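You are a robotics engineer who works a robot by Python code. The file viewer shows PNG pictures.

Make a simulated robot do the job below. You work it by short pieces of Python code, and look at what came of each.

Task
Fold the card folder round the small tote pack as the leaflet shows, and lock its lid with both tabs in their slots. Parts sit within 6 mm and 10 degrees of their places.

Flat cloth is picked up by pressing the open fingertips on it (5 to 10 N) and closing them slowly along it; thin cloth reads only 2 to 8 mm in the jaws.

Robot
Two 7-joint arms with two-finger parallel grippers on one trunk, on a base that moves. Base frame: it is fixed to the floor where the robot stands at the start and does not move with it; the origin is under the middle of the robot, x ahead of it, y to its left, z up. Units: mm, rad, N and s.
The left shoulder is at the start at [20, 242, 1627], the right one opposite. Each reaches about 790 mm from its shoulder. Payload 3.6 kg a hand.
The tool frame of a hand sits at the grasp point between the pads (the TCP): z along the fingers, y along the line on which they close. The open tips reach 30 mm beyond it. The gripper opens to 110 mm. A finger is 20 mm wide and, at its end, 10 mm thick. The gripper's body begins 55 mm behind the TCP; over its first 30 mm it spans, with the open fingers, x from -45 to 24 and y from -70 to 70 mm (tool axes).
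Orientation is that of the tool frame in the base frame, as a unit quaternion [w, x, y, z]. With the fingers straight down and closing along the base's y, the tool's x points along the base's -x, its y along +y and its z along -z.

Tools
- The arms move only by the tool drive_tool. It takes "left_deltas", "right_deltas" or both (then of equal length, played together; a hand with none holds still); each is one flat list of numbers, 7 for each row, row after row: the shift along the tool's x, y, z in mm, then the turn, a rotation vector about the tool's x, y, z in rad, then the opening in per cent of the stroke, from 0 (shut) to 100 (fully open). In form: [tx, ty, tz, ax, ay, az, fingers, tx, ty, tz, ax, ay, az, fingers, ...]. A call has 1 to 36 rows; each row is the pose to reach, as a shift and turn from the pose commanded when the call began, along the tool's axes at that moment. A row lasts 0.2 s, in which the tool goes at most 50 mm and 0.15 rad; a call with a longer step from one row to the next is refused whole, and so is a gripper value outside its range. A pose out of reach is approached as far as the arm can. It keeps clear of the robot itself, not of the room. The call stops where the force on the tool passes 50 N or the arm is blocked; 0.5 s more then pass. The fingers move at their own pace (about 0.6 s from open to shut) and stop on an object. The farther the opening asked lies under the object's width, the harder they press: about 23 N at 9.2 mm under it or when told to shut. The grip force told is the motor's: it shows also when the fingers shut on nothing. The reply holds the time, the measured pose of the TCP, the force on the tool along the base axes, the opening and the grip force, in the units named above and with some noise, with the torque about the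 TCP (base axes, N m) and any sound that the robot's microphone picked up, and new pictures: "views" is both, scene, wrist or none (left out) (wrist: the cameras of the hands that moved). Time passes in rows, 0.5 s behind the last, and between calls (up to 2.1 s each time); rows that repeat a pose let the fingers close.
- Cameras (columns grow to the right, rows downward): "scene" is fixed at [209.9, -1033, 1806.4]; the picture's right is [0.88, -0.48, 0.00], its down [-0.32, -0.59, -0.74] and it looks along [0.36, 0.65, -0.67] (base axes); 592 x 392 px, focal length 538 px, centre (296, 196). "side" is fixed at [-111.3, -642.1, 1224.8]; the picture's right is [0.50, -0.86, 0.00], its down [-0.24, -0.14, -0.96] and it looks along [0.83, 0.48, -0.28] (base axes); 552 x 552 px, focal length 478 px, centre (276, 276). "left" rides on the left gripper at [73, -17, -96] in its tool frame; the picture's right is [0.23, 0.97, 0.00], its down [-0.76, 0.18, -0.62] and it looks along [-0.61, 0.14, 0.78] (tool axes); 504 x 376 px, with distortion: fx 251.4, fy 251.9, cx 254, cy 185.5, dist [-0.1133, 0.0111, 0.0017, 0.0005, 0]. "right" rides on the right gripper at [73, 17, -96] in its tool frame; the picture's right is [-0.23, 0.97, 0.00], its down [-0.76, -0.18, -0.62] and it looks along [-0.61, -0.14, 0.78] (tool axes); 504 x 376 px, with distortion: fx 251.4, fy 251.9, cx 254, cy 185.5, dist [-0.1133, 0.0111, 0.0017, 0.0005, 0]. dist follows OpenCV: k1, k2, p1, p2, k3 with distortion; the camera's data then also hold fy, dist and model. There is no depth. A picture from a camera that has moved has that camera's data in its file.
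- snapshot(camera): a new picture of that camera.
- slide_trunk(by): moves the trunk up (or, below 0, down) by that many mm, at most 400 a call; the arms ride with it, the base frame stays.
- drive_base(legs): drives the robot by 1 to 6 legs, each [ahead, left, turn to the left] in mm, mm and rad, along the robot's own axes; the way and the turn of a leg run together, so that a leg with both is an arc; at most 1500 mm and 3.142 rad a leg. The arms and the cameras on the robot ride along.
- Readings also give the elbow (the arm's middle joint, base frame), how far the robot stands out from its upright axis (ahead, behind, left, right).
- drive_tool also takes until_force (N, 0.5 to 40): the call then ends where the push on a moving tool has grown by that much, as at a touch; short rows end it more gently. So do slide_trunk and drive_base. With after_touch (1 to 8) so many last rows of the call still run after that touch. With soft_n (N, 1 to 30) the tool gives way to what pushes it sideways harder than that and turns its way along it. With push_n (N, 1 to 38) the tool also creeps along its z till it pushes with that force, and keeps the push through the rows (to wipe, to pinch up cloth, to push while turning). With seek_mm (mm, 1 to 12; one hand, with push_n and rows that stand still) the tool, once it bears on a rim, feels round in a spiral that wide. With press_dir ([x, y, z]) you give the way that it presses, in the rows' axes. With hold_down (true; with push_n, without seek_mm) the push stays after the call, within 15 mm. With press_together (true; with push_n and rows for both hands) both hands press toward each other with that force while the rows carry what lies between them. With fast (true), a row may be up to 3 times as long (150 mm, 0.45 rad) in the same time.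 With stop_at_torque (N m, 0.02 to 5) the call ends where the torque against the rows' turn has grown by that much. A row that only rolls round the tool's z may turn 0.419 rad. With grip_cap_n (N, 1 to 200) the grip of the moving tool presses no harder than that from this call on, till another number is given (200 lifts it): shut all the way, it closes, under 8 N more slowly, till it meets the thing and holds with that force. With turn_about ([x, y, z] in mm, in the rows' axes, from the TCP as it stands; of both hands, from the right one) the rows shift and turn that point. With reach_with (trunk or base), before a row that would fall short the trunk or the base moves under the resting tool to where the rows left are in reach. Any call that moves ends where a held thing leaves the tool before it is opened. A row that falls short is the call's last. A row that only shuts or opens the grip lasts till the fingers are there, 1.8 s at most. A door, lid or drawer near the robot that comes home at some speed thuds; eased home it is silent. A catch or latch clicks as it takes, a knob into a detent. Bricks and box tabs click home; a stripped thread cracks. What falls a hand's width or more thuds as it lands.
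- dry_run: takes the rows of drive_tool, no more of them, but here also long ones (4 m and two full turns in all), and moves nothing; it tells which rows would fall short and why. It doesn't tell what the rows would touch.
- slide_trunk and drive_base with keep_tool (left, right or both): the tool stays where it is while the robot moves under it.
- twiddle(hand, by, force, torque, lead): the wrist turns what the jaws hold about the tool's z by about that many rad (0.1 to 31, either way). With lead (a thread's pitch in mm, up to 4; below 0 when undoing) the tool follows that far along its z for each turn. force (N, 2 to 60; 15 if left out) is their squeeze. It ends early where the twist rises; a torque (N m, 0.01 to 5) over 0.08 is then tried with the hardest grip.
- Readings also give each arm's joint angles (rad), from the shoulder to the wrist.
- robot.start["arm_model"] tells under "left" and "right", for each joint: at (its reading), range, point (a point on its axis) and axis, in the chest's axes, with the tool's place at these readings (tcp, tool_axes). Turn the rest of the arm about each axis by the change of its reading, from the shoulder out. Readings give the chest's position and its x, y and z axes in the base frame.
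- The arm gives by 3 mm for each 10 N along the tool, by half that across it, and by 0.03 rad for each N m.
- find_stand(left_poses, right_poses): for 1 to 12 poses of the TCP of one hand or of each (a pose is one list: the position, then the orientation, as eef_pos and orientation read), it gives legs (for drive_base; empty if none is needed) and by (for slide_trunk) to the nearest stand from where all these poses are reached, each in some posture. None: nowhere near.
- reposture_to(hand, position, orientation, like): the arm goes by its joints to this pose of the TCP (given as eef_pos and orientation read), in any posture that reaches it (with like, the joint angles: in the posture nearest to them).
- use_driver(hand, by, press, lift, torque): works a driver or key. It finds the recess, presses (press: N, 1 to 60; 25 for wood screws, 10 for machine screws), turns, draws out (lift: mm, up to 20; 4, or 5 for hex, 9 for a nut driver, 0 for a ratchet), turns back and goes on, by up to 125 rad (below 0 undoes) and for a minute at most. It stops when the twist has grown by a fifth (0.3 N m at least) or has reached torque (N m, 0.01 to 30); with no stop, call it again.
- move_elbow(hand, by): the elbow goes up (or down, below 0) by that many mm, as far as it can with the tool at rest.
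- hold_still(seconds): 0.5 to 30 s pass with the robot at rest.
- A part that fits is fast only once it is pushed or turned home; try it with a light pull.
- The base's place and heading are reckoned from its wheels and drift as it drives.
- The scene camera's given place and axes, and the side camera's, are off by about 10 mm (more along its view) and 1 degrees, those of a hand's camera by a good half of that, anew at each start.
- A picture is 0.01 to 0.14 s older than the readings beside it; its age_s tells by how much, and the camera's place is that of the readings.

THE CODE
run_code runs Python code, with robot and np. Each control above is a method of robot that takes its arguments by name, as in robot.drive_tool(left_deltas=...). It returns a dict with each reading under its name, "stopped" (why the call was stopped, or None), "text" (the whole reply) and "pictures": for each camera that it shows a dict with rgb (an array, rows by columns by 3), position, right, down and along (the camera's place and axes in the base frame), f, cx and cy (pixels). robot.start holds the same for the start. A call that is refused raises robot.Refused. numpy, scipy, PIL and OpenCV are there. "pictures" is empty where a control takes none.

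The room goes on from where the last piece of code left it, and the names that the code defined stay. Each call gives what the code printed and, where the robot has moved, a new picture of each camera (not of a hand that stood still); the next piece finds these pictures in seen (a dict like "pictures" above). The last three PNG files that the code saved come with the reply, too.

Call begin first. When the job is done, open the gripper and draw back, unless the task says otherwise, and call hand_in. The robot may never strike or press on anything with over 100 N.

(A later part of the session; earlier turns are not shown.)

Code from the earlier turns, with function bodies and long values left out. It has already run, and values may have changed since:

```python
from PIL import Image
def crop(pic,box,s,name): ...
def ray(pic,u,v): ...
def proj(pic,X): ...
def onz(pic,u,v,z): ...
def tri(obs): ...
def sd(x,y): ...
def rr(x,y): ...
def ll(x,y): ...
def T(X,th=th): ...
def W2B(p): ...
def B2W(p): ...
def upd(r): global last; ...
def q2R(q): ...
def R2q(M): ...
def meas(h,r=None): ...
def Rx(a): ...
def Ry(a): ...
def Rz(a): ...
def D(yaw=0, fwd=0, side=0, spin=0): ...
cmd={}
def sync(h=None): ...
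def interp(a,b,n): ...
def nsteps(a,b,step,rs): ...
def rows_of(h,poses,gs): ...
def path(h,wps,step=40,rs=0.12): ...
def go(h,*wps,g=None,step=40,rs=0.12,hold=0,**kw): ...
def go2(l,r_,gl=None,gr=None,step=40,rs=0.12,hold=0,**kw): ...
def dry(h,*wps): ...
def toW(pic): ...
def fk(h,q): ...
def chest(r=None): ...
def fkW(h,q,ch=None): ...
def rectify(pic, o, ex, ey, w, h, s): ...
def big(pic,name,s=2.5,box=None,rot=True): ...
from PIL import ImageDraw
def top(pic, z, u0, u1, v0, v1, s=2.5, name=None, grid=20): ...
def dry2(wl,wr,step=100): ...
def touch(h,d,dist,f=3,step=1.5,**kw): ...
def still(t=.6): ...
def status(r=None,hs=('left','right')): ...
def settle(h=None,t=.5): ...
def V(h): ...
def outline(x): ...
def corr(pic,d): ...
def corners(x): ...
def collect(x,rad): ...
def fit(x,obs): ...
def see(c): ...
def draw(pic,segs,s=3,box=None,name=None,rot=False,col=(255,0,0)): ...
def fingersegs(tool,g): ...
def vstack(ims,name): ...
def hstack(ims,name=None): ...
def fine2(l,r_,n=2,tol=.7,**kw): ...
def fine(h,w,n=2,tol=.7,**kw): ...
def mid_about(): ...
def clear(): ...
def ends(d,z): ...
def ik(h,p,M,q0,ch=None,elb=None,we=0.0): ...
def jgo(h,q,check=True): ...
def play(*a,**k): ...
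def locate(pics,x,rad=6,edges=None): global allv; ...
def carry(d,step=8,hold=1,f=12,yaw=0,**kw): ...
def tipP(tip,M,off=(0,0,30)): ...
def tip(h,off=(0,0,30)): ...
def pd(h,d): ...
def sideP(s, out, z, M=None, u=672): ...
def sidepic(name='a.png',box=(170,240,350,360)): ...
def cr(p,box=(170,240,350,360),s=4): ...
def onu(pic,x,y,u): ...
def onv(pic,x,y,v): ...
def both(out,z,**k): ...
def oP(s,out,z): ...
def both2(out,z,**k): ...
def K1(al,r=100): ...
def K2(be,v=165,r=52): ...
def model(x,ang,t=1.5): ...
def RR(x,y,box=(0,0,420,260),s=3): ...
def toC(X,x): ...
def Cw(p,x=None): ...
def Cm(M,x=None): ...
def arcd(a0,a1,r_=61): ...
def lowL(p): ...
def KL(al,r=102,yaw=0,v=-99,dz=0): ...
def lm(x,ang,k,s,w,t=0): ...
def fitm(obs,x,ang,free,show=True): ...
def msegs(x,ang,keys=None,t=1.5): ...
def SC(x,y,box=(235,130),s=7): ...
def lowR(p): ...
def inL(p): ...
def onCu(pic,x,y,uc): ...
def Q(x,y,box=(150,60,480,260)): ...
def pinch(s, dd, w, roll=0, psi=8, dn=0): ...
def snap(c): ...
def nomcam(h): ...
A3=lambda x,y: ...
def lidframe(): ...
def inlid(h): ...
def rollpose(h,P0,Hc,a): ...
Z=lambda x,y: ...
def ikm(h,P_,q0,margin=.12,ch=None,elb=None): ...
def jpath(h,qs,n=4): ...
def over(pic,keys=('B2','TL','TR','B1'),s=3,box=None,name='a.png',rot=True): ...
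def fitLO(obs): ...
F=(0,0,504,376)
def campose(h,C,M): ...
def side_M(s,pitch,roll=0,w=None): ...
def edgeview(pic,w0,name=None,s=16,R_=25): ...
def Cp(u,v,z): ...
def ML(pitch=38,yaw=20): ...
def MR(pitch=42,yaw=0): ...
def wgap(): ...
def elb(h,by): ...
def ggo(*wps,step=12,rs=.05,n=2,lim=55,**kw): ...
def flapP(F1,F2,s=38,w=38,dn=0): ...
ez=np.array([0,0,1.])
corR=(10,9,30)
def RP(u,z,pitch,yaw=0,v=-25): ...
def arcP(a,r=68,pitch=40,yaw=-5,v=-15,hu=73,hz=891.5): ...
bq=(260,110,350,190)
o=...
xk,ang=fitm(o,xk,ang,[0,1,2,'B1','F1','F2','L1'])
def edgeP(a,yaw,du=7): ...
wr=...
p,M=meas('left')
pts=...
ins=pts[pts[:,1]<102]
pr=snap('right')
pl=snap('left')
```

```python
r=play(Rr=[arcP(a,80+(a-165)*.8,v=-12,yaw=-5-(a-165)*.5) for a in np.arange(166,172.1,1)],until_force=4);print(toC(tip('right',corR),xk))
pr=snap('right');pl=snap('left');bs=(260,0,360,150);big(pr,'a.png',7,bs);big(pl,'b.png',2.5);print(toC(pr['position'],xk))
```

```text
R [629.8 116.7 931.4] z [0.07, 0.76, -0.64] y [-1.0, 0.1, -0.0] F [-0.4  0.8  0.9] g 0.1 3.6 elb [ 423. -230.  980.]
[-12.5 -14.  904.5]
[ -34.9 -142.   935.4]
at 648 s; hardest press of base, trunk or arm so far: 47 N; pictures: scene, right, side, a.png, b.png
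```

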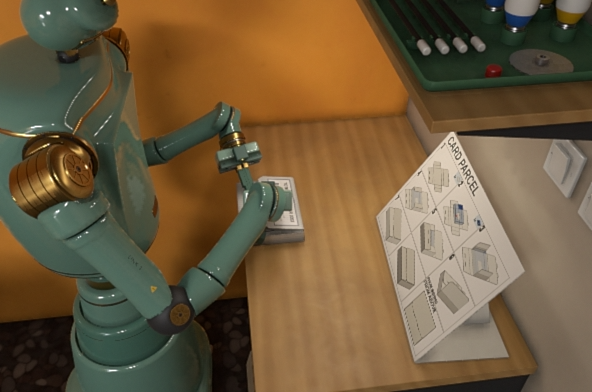

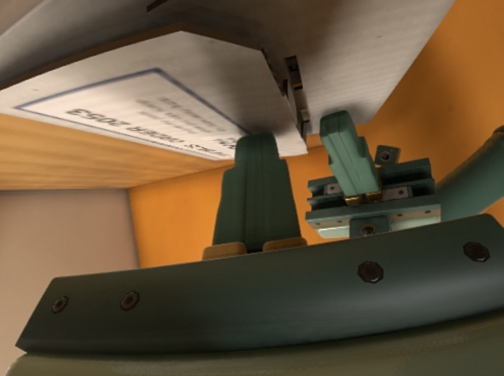

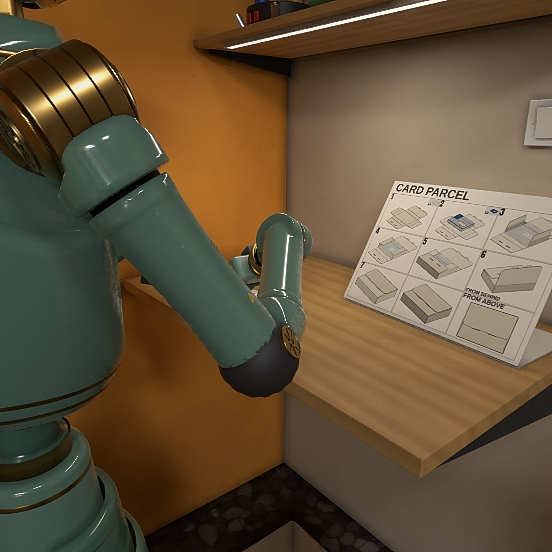

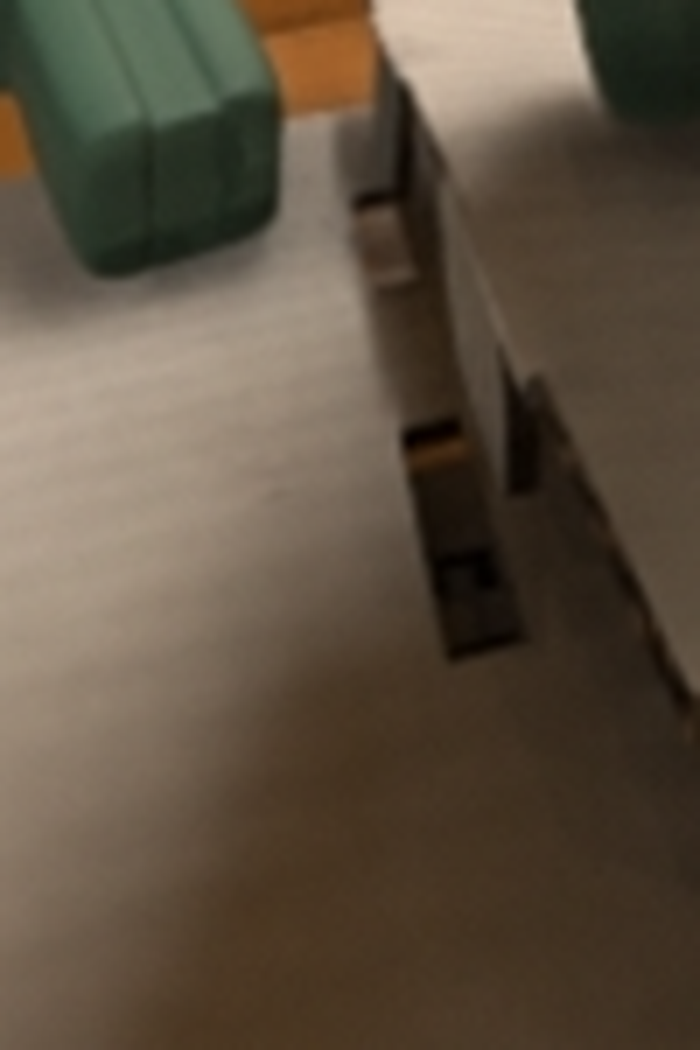

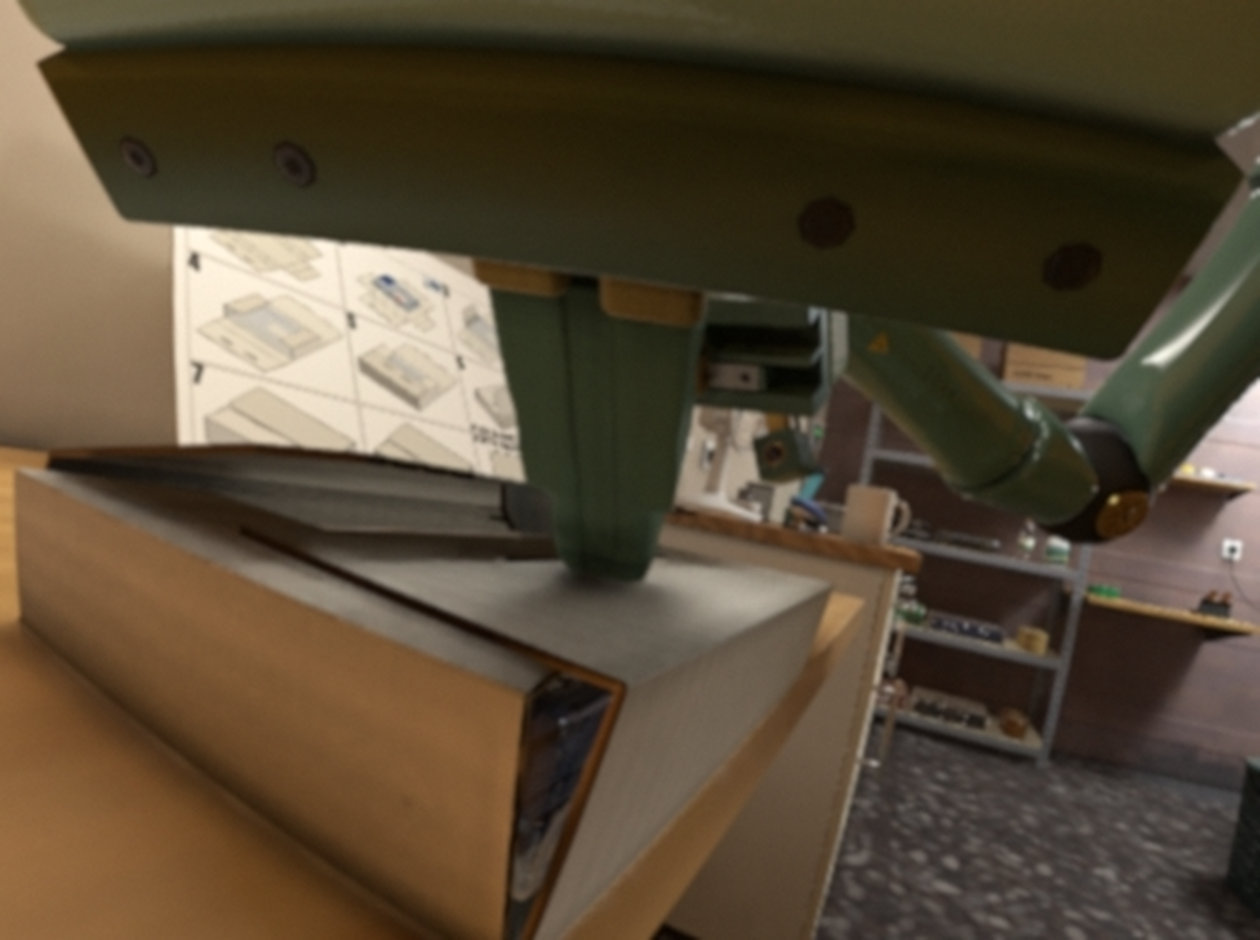

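```python
def uzview(pic,v0,u0=-42,u1=-12,z0=880,z1=912,s=22):
    eu=Rz(xk[2])@np.array([1.,0,0])
    im=Image.fromarray(rectify(pic,Cp(u0,v0,z1),eu,[0,0,-1],u1-u0,z1-z0,s));im=im.point(lambda x:int(255*(x/255)**.6));D_=ImageDraw.Draw(im,'RGBA')
    for k in range(u0,u1,2): D_.line([((k-u0)*s,0),((k-u0)*s,im.height)],fill=(0,160,255,70));D_.text(((k-u0)*s+2,2),str(k),fill=(0,255,255))
    for k in range(z0,z1,4): D_.line([(0,(z1-k)*s),(im.width,(z1-k)*s)],fill=(0,160,255,70));D_.text((2,(z1-k)*s-11),str(k),fill=(0,255,255))
    return im
hstack([uzview(pr,-48),uzview(pr,18)]).save('a.png')
```

```text
at 648 s; hardest press of base, trunk or arm so far: 47 N; pictures: a.png
```

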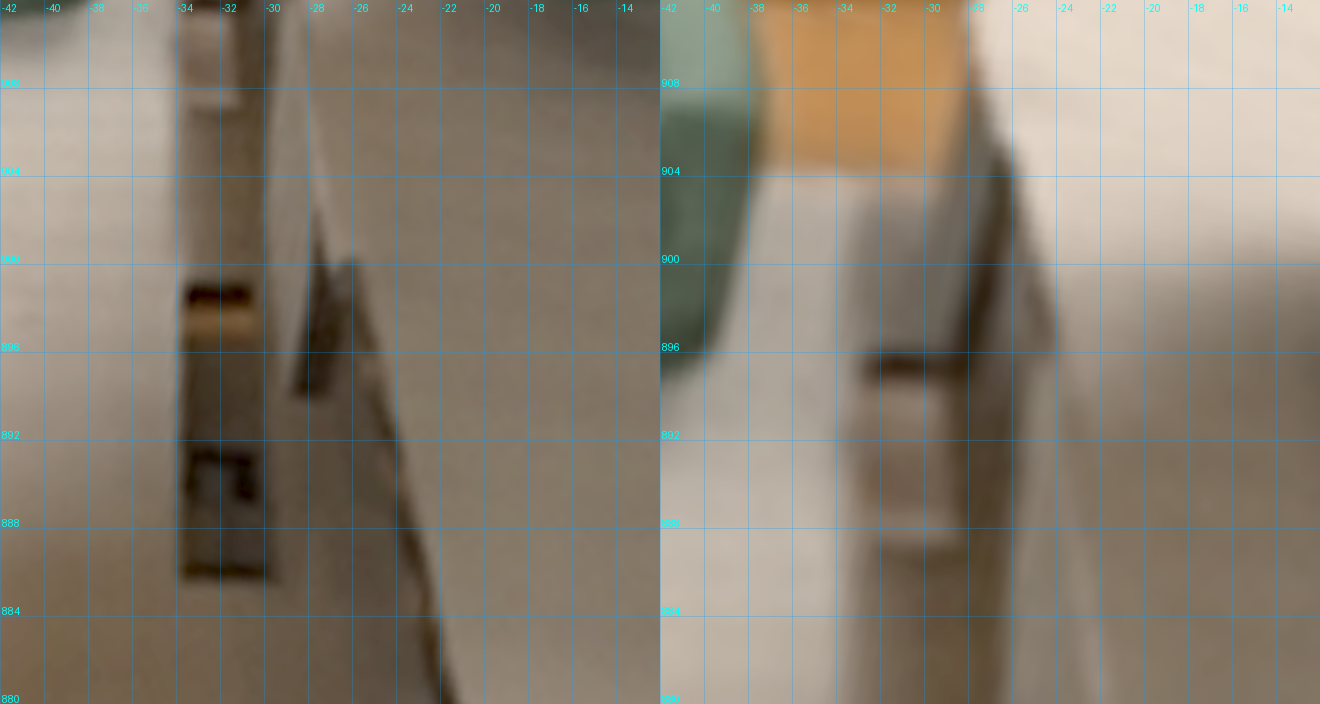

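```python
eu=Rz(xk[2])@np.array([1.,0,0]);ev=Rz(xk[2])@np.array([0,1.,0])
p,M=cmd['left'];c0=p+M@np.array([10,0,30]);print(toC(c0,xk))
c1=c0+eu*(-62-toC(c0,xk)[0])
gs=np.linspace(2.5,25,10)
ps=[tipP(c0+(c1-c0)*t,M,(10,g*1.1/2,30)) for t,g in zip(np.linspace(.1,1,10),gs)]
def rollL(phi): return tipP(c1,M@Rz(phi),(10,13.8,30))
print(rollL(35)[1].round(2),toC(rollL(35)[0]+rollL(35)[1]@np.array([10,-13.8,30]),xk))
dry('left',ps[-1],rollL(17),rollL(35))
play(L=ps+[ps[-1]]*2,gl=list(gs)+[25,25],until_force=8);clear()
pr=snap('right');pl=snap('left');big(pr,'a.png',2.5);big(pl,'b.png',2.5)
```

```text
[-48.3  32.6 888.5]
[[ 0.4  0.9  0.3]
 [ 0.6 -0.  -0.8]
 [-0.7  0.5 -0.6]] [-86.4  34.8 875.7]
every row is in reach
L [551.4 190.5 915.4] z [0.27, -0.76, -0.59] y [0.94, 0.33, -0.0] F [-1.1  0.8  3.6] g 27.8 0.1 elb [227. 335. 930.]
left elbow rel [ -20.  247. -311.] dist 248 | right elbow rel [ 173. -319. -262.] dist 363 | base [216.  89.] wall gap 174
at 651 s; hardest press of base, trunk or arm so far: 47 N; pictures: scene, left, side, a.png, b.png
```

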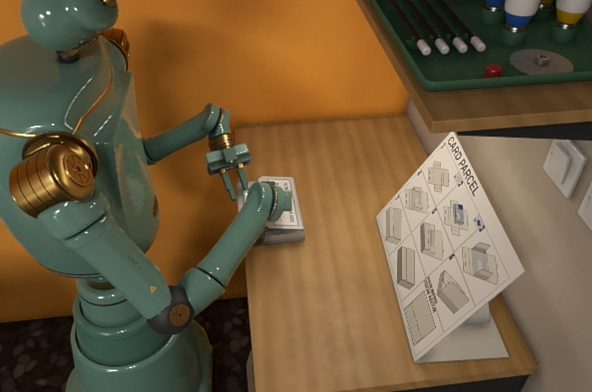

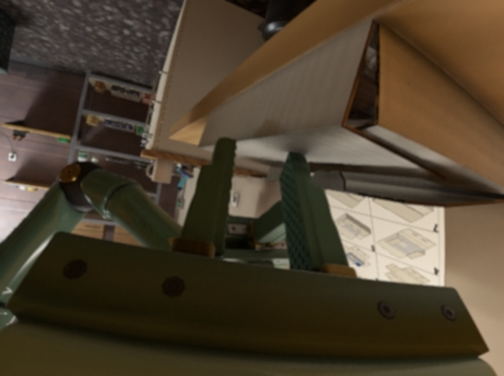

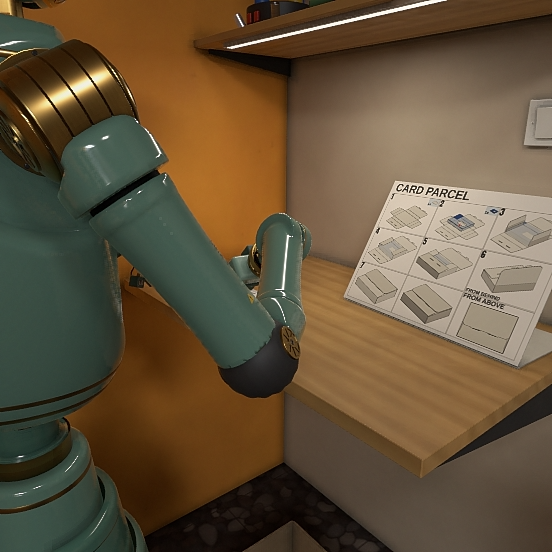

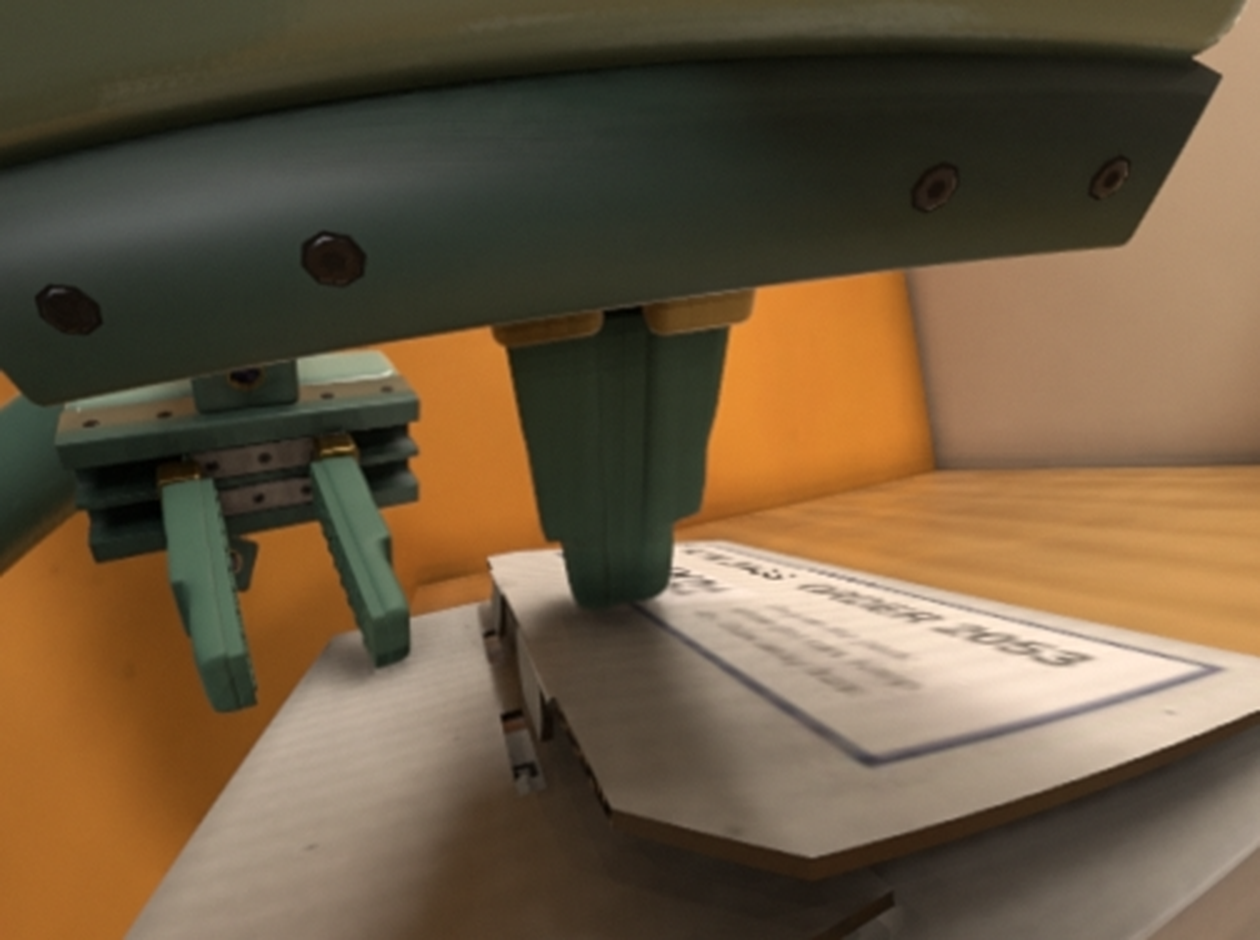

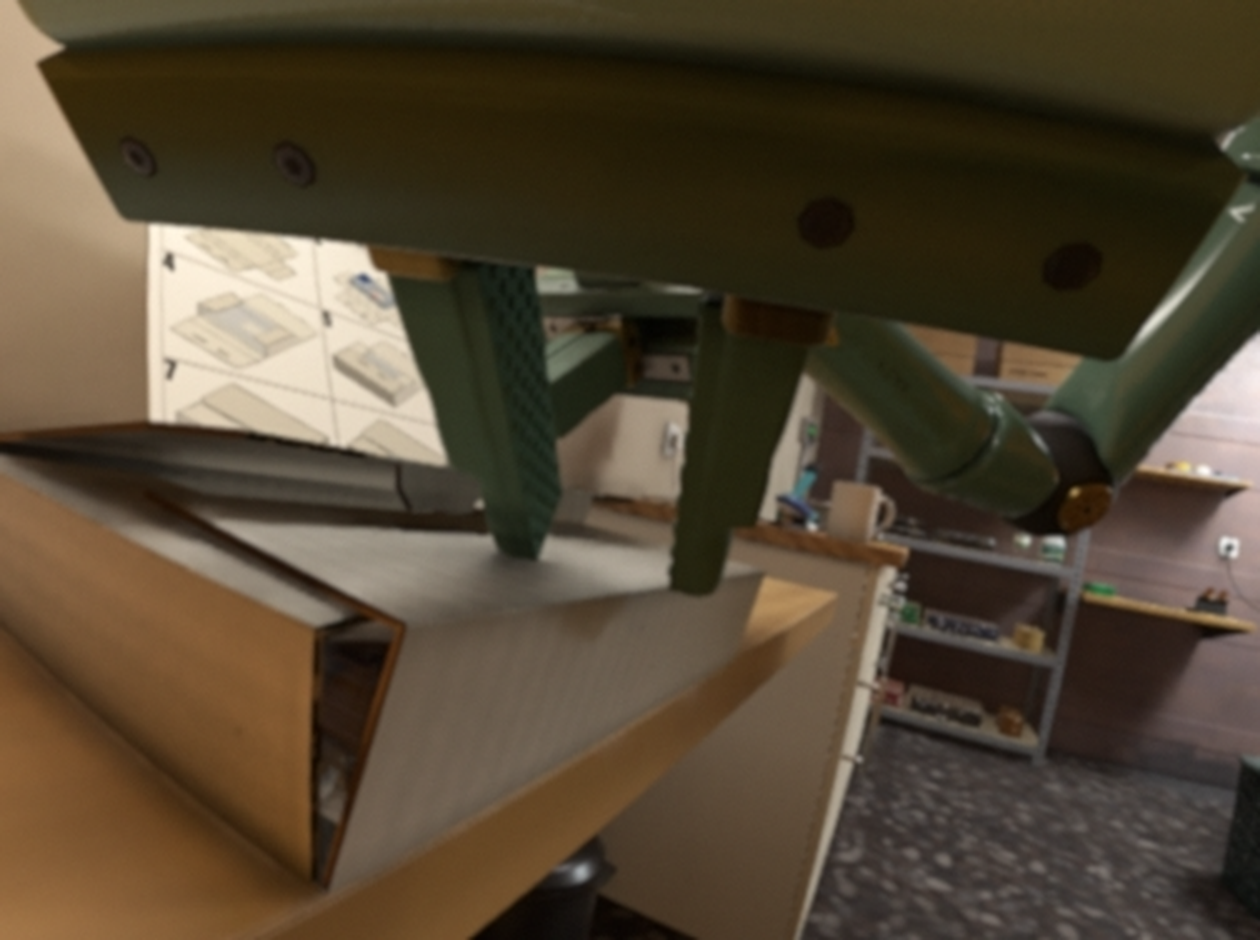

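```python
play(L=[rollL(a) for a in np.linspace(2.5,35,14)]+[rollL(35)]*2,until_force=8);clear()
pr=snap('right');pl=snap('left');big(pr,'a.png',2.5);big(pl,'b.png',2.5);hstack([uzview(pr,-48),uzview(pr,18)]).save('c.png')
```

```text
L [546.  196.8 909. ] z [0.27, -0.77, -0.58] y [0.88, -0.05, 0.46] F [-0.7 -0.2  2.3] g 28.2 0.5 elb [221. 338. 931.]
left elbow rel [ -27.  251. -310.] dist 252 | right elbow rel [ 173. -319. -262.] dist 363 | base [216.  89.] wall gap 169
at 654 s; hardest press of base, trunk or arm so far: 47 N; pictures: scene, left, side, a.png, b.png, c.png
```

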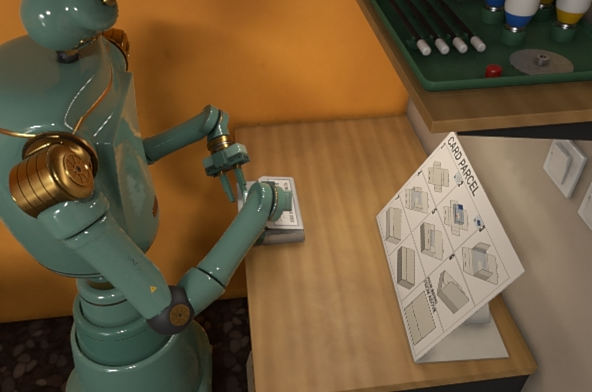

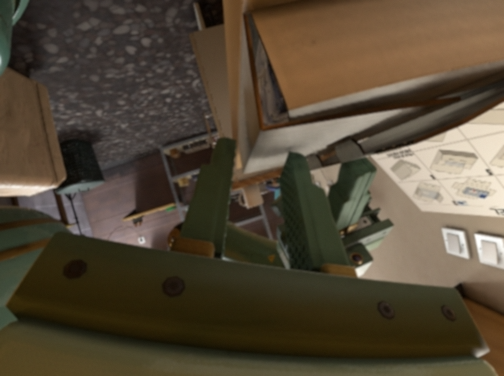

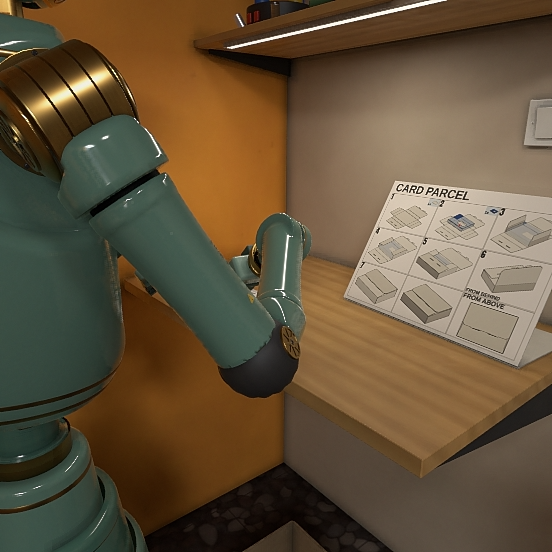

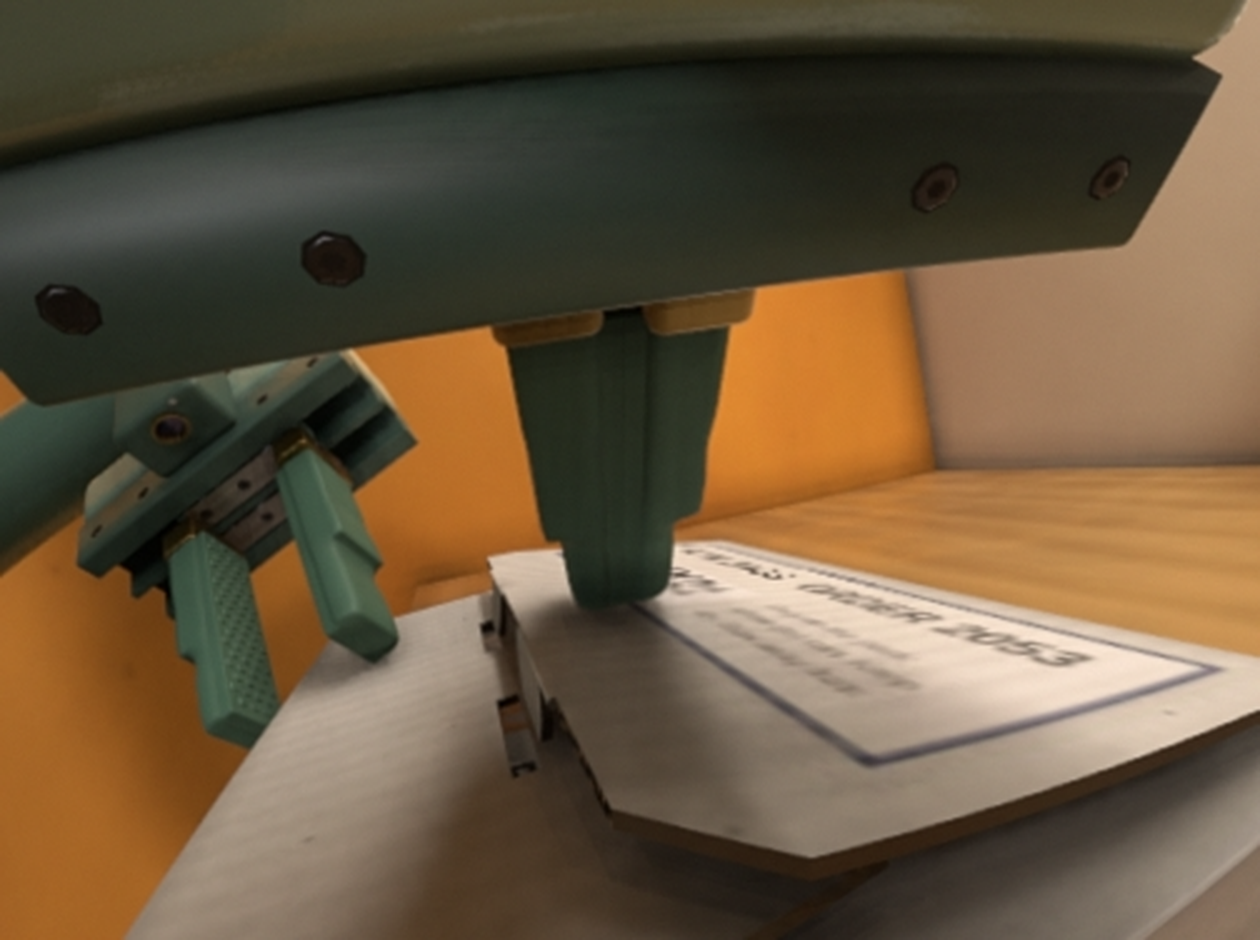

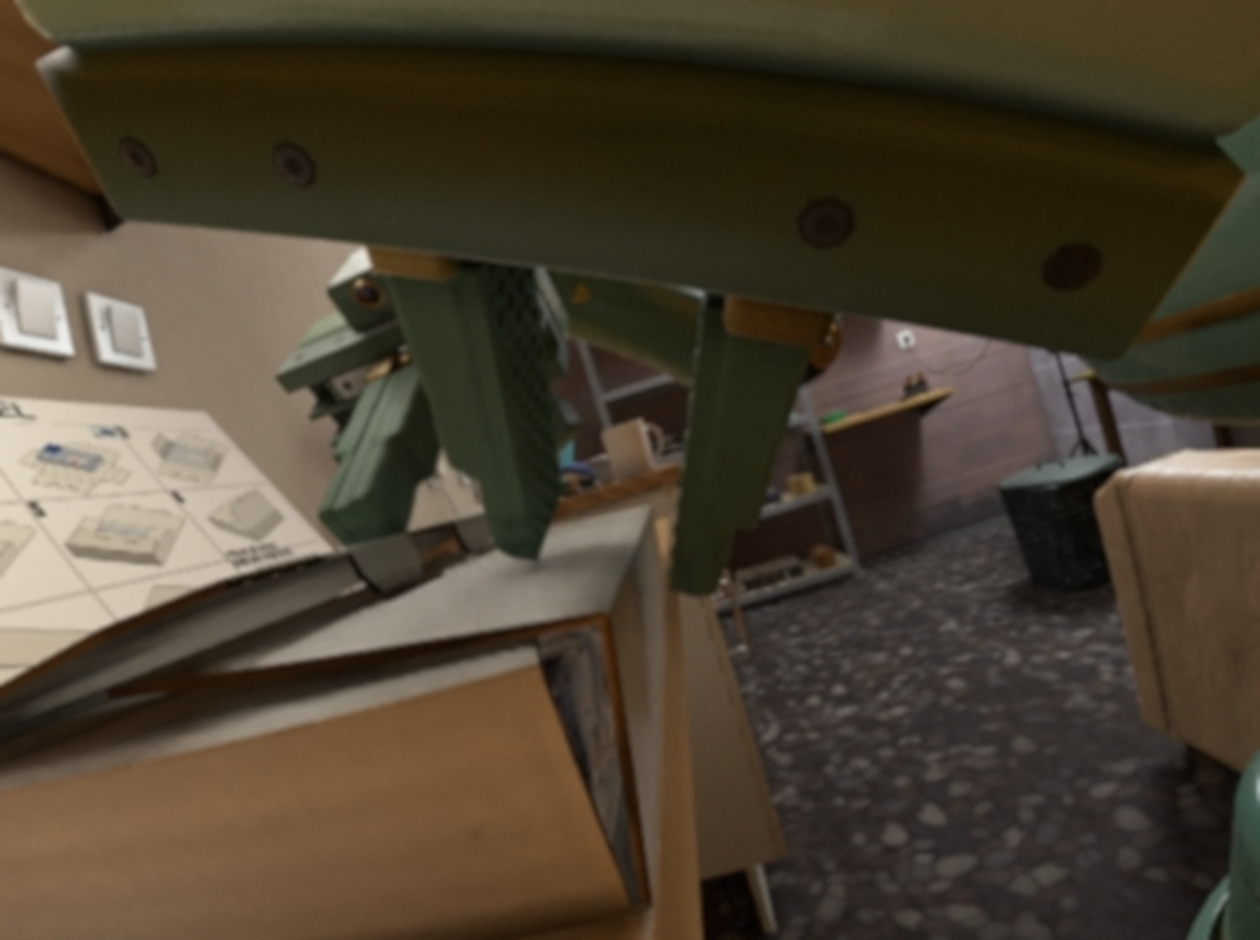

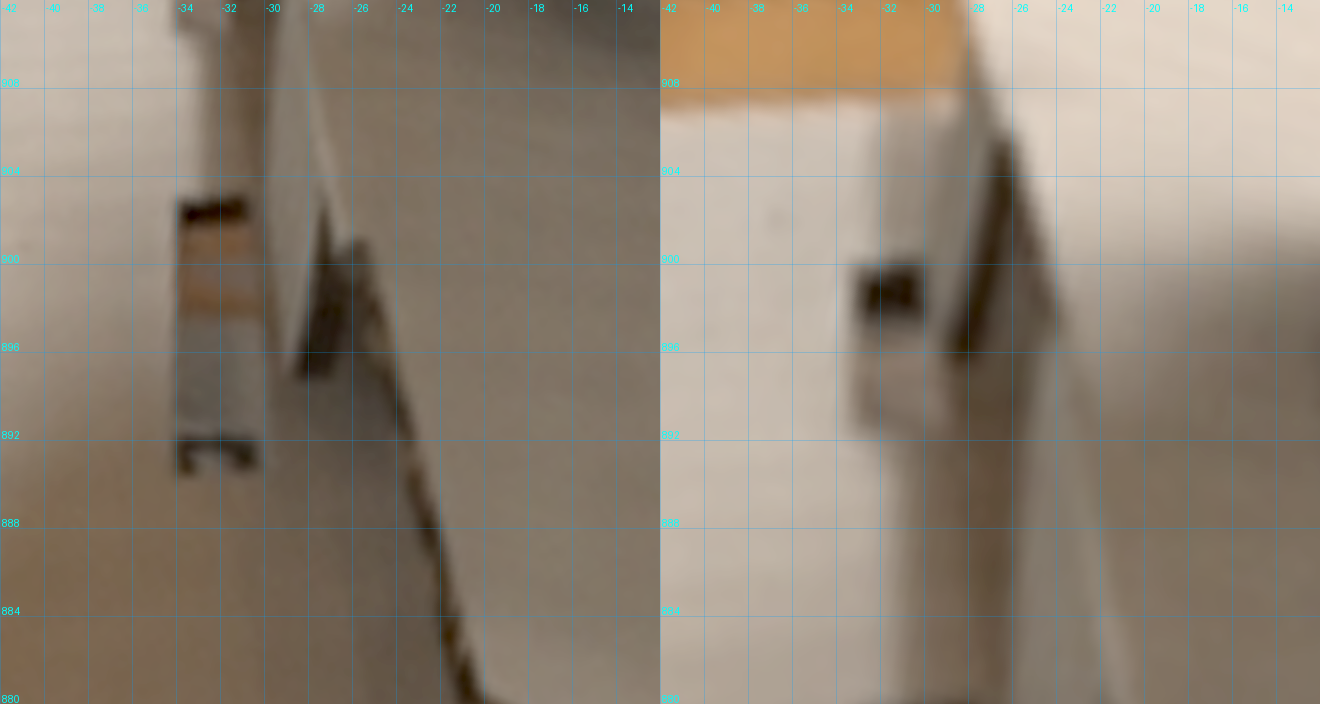

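```python
def look(n=0):
    global pr,pl
    pr=snap('right');pl=snap('left');hstack([uzview(pr,-48),uzview(pr,18)]).save('a.png');big(pl,'b.png',4,(180,10,460,200))
p,M=cmd['left'];go('left',(p-ez*2.5+eu*1,M),step=.5,hold=3)
p,M=cmd['left'];go('left',(p+eu*4.5,M),step=.7,hold=3,until_force=8)
look()
```

```text
L [548.1 196.2 907.2] z [0.27, -0.77, -0.58] y [0.88, -0.04, 0.47] F [-1.3  0.2  5.7] g 28.2 1.1 elb [222. 334. 933.]
L [551.9 195.5 907.2] z [0.27, -0.77, -0.58] y [0.88, -0.04, 0.47] F [-1.9  1.2  7.1] g 28.2 1.0 elb [225. 339. 929.]
at 658 s; hardest press of base, trunk or arm so far: 47 N; pictures: scene, left, side, a.png, b.png
```

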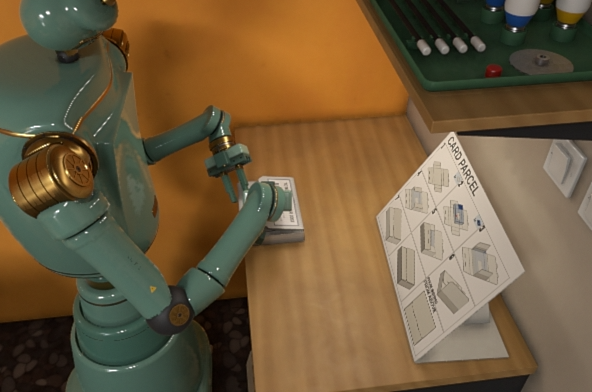

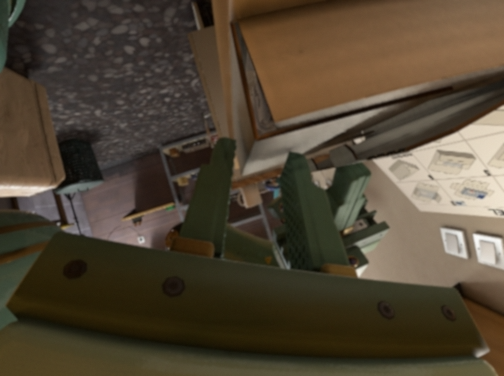

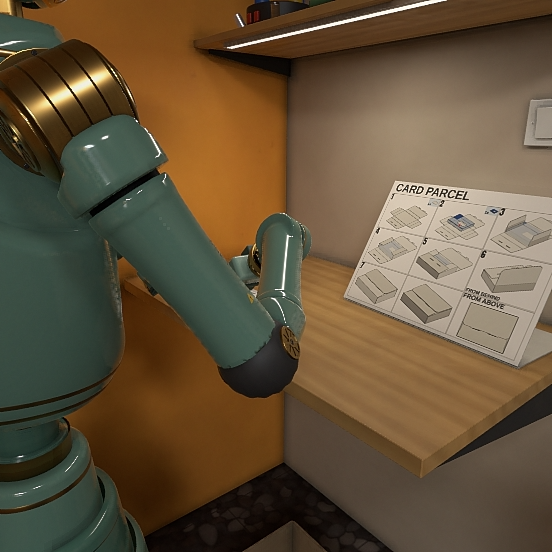

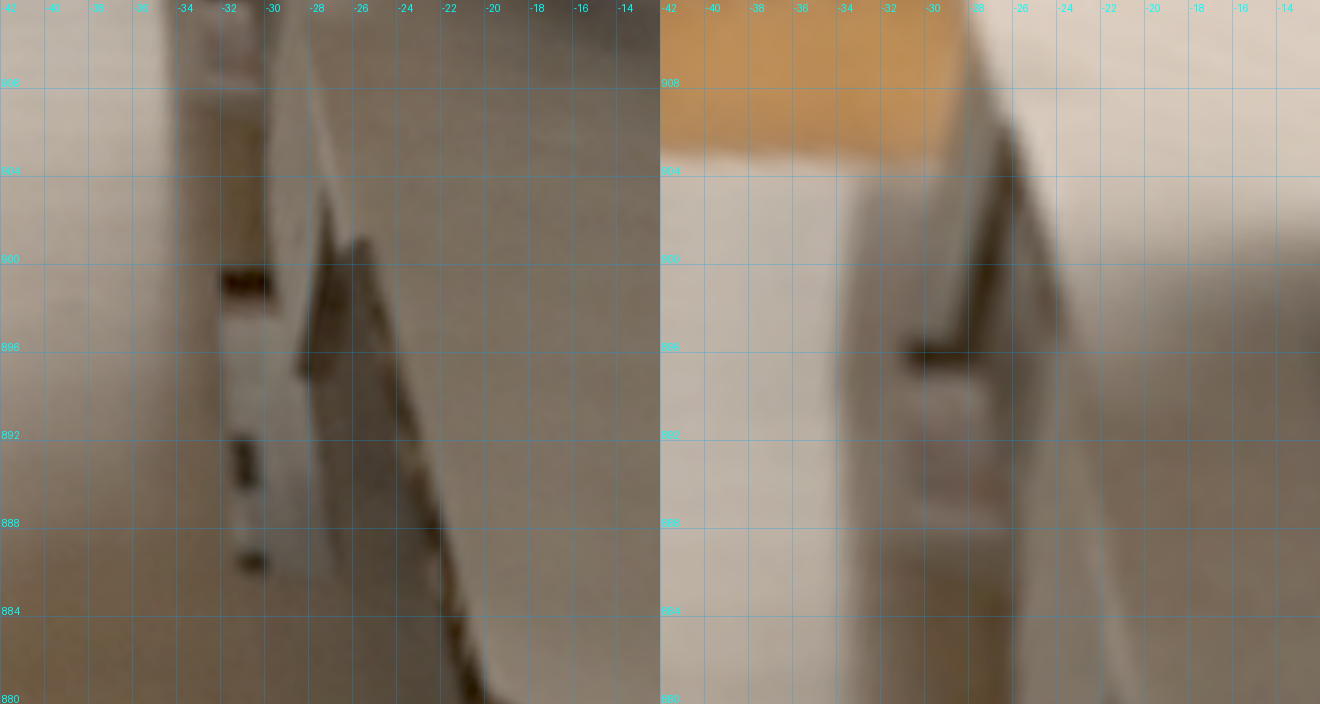

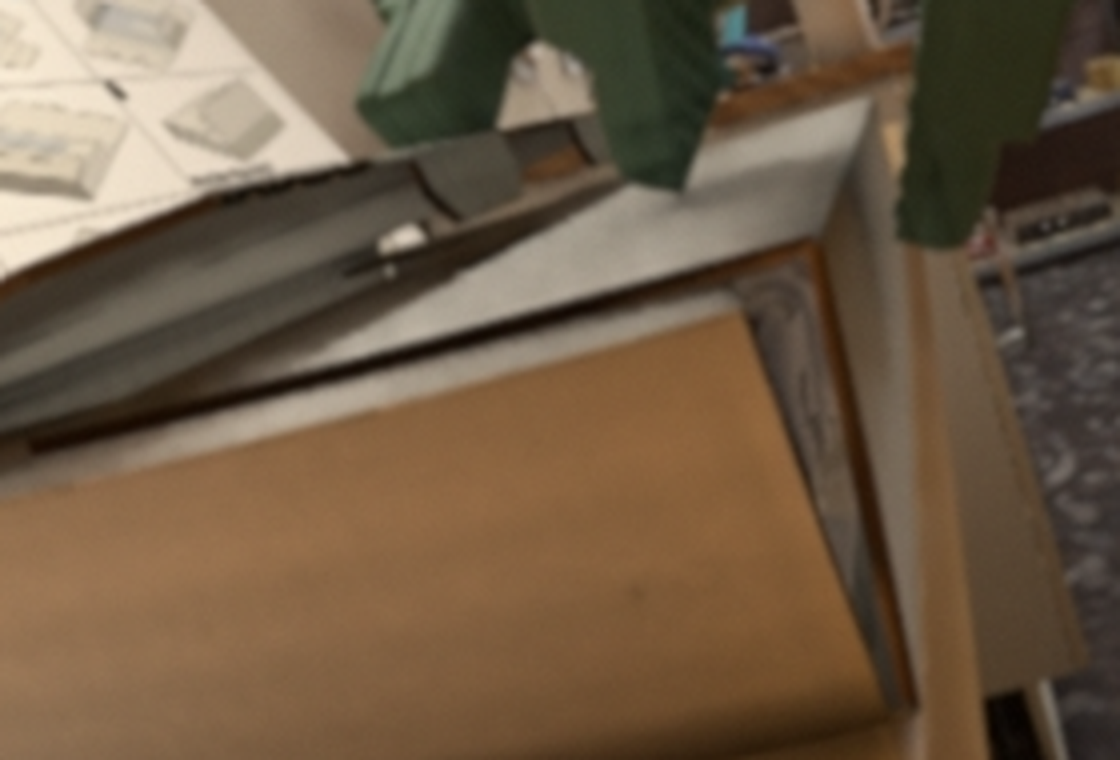

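```python
p,M=cmd['left'];go('left',(p+eu*1.5,M),step=.5,hold=3,until_force=8)
p,M=cmd['right'];go('right',(p-ez*4,M),step=.7,hold=2,until_force=3)
look()
```

```text
L [551.4 197.4 906.4] z [0.27, -0.77, -0.58] y [0.88, -0.04, 0.47] F [-0.3 -0.1  6.9] g 28.5 1.7 elb [226. 338. 933.]
R [632.7 120.3 926.4] z [0.08, 0.76, -0.64] y [-0.99, 0.1, -0.0] F [-0.6 -0.7  0.2] g 0.1 3.1 elb [ 424. -227.  982.]
at 662 s; hardest press of base, trunk or arm so far: 47 N; pictures: scene, right, side, a.png, b.png
```

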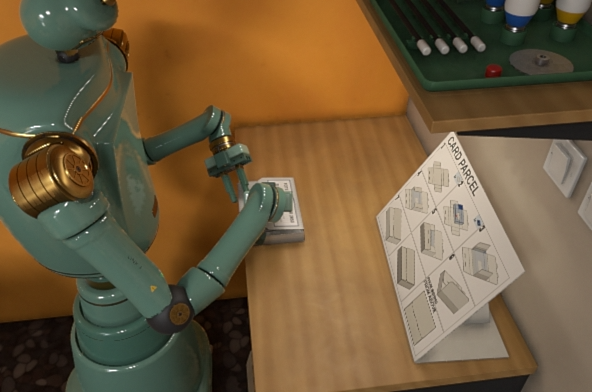

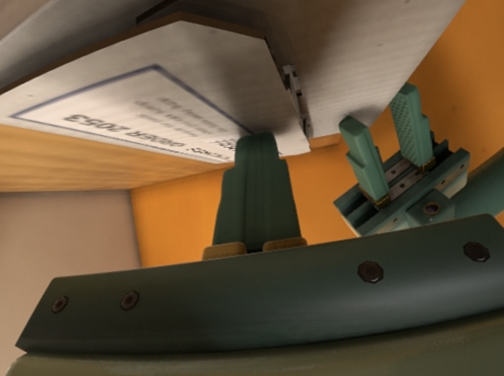

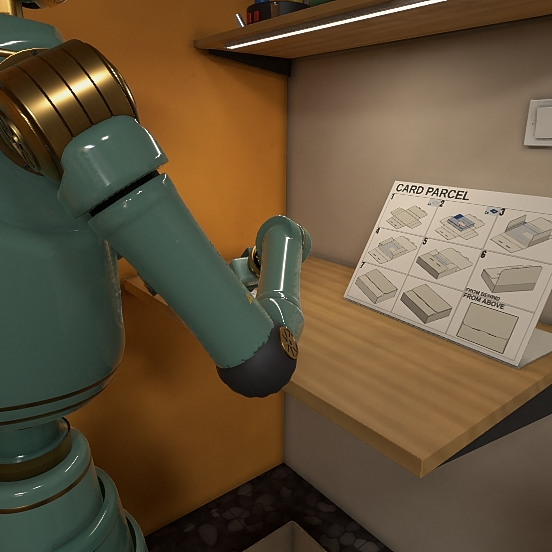

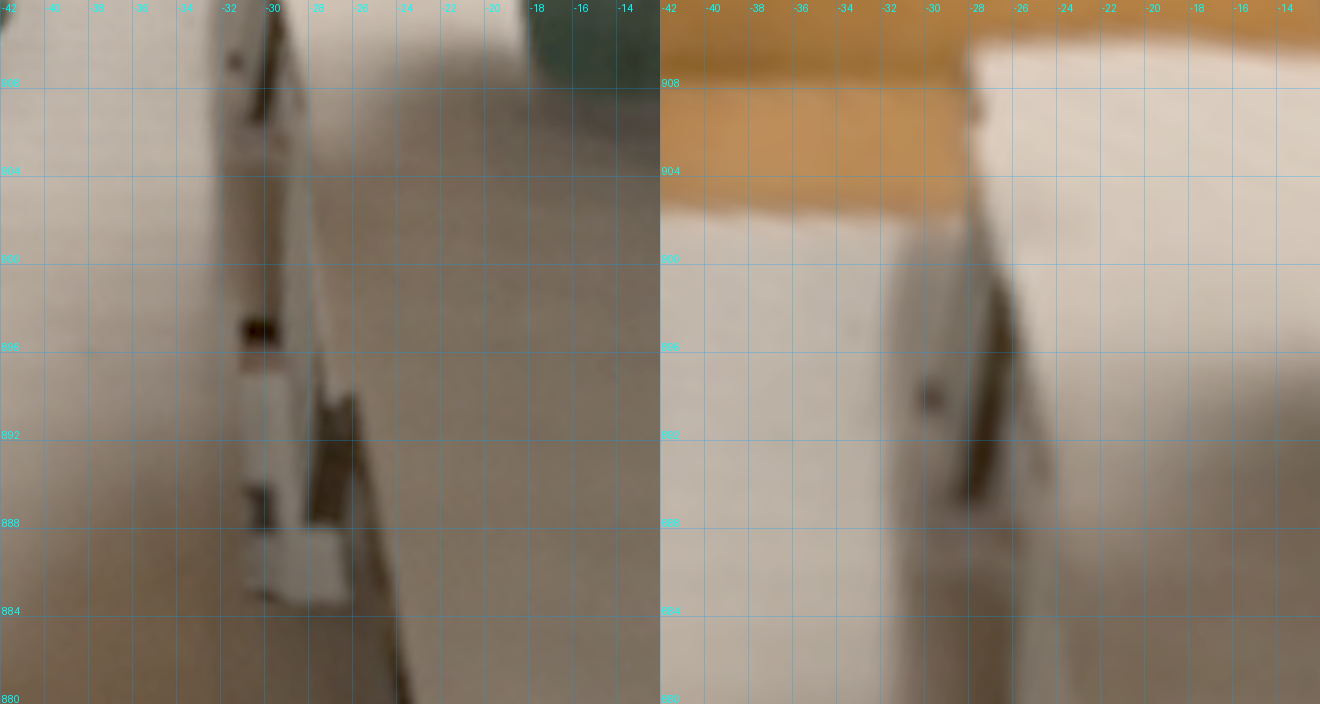

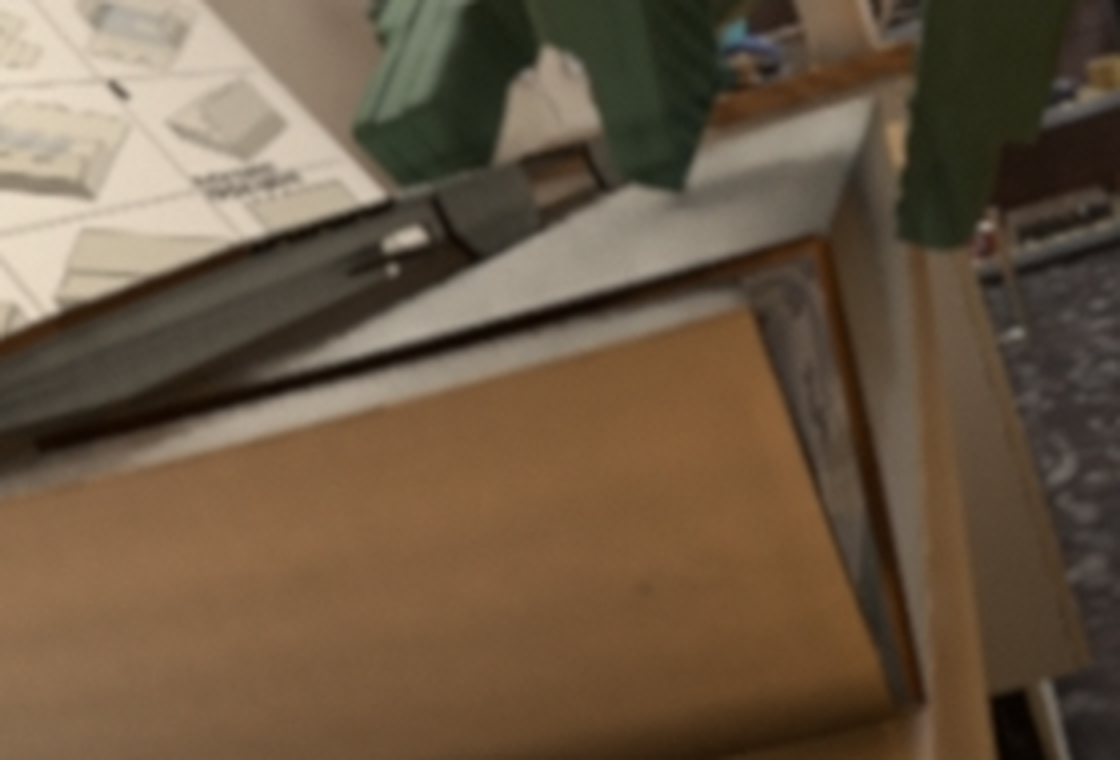

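```python
p,M=cmd['left'];go('left',(p+eu*.9,M),step=.3,hold=3,until_force=8)
p,M=cmd['right'];go('right',(p-ez*5.5,M),step=.4,hold=2,until_force=2.5)
look();print(toC(tip('right',corR),xk))
```

```text
L [554.2 196.5 908.2] z [0.27, -0.77, -0.58] y [0.88, -0.05, 0.47] F [-1.8  0.3  6.6] g 28.5 1.2 elb [229. 335. 933.]
R [628.3 119.4 921.4] z [0.08, 0.76, -0.64] y [-1.0, 0.1, -0.0] F [-0.1 -0.5  1.3] g 0.1 3.6 elb [ 417. -228.  976.]
  > heard: click, click
[-13.8 -11.2 894.5]
at 667 s; hardest press of base, trunk or arm so far: 47 N; pictures: scene, right, side, a.png, b.png
```

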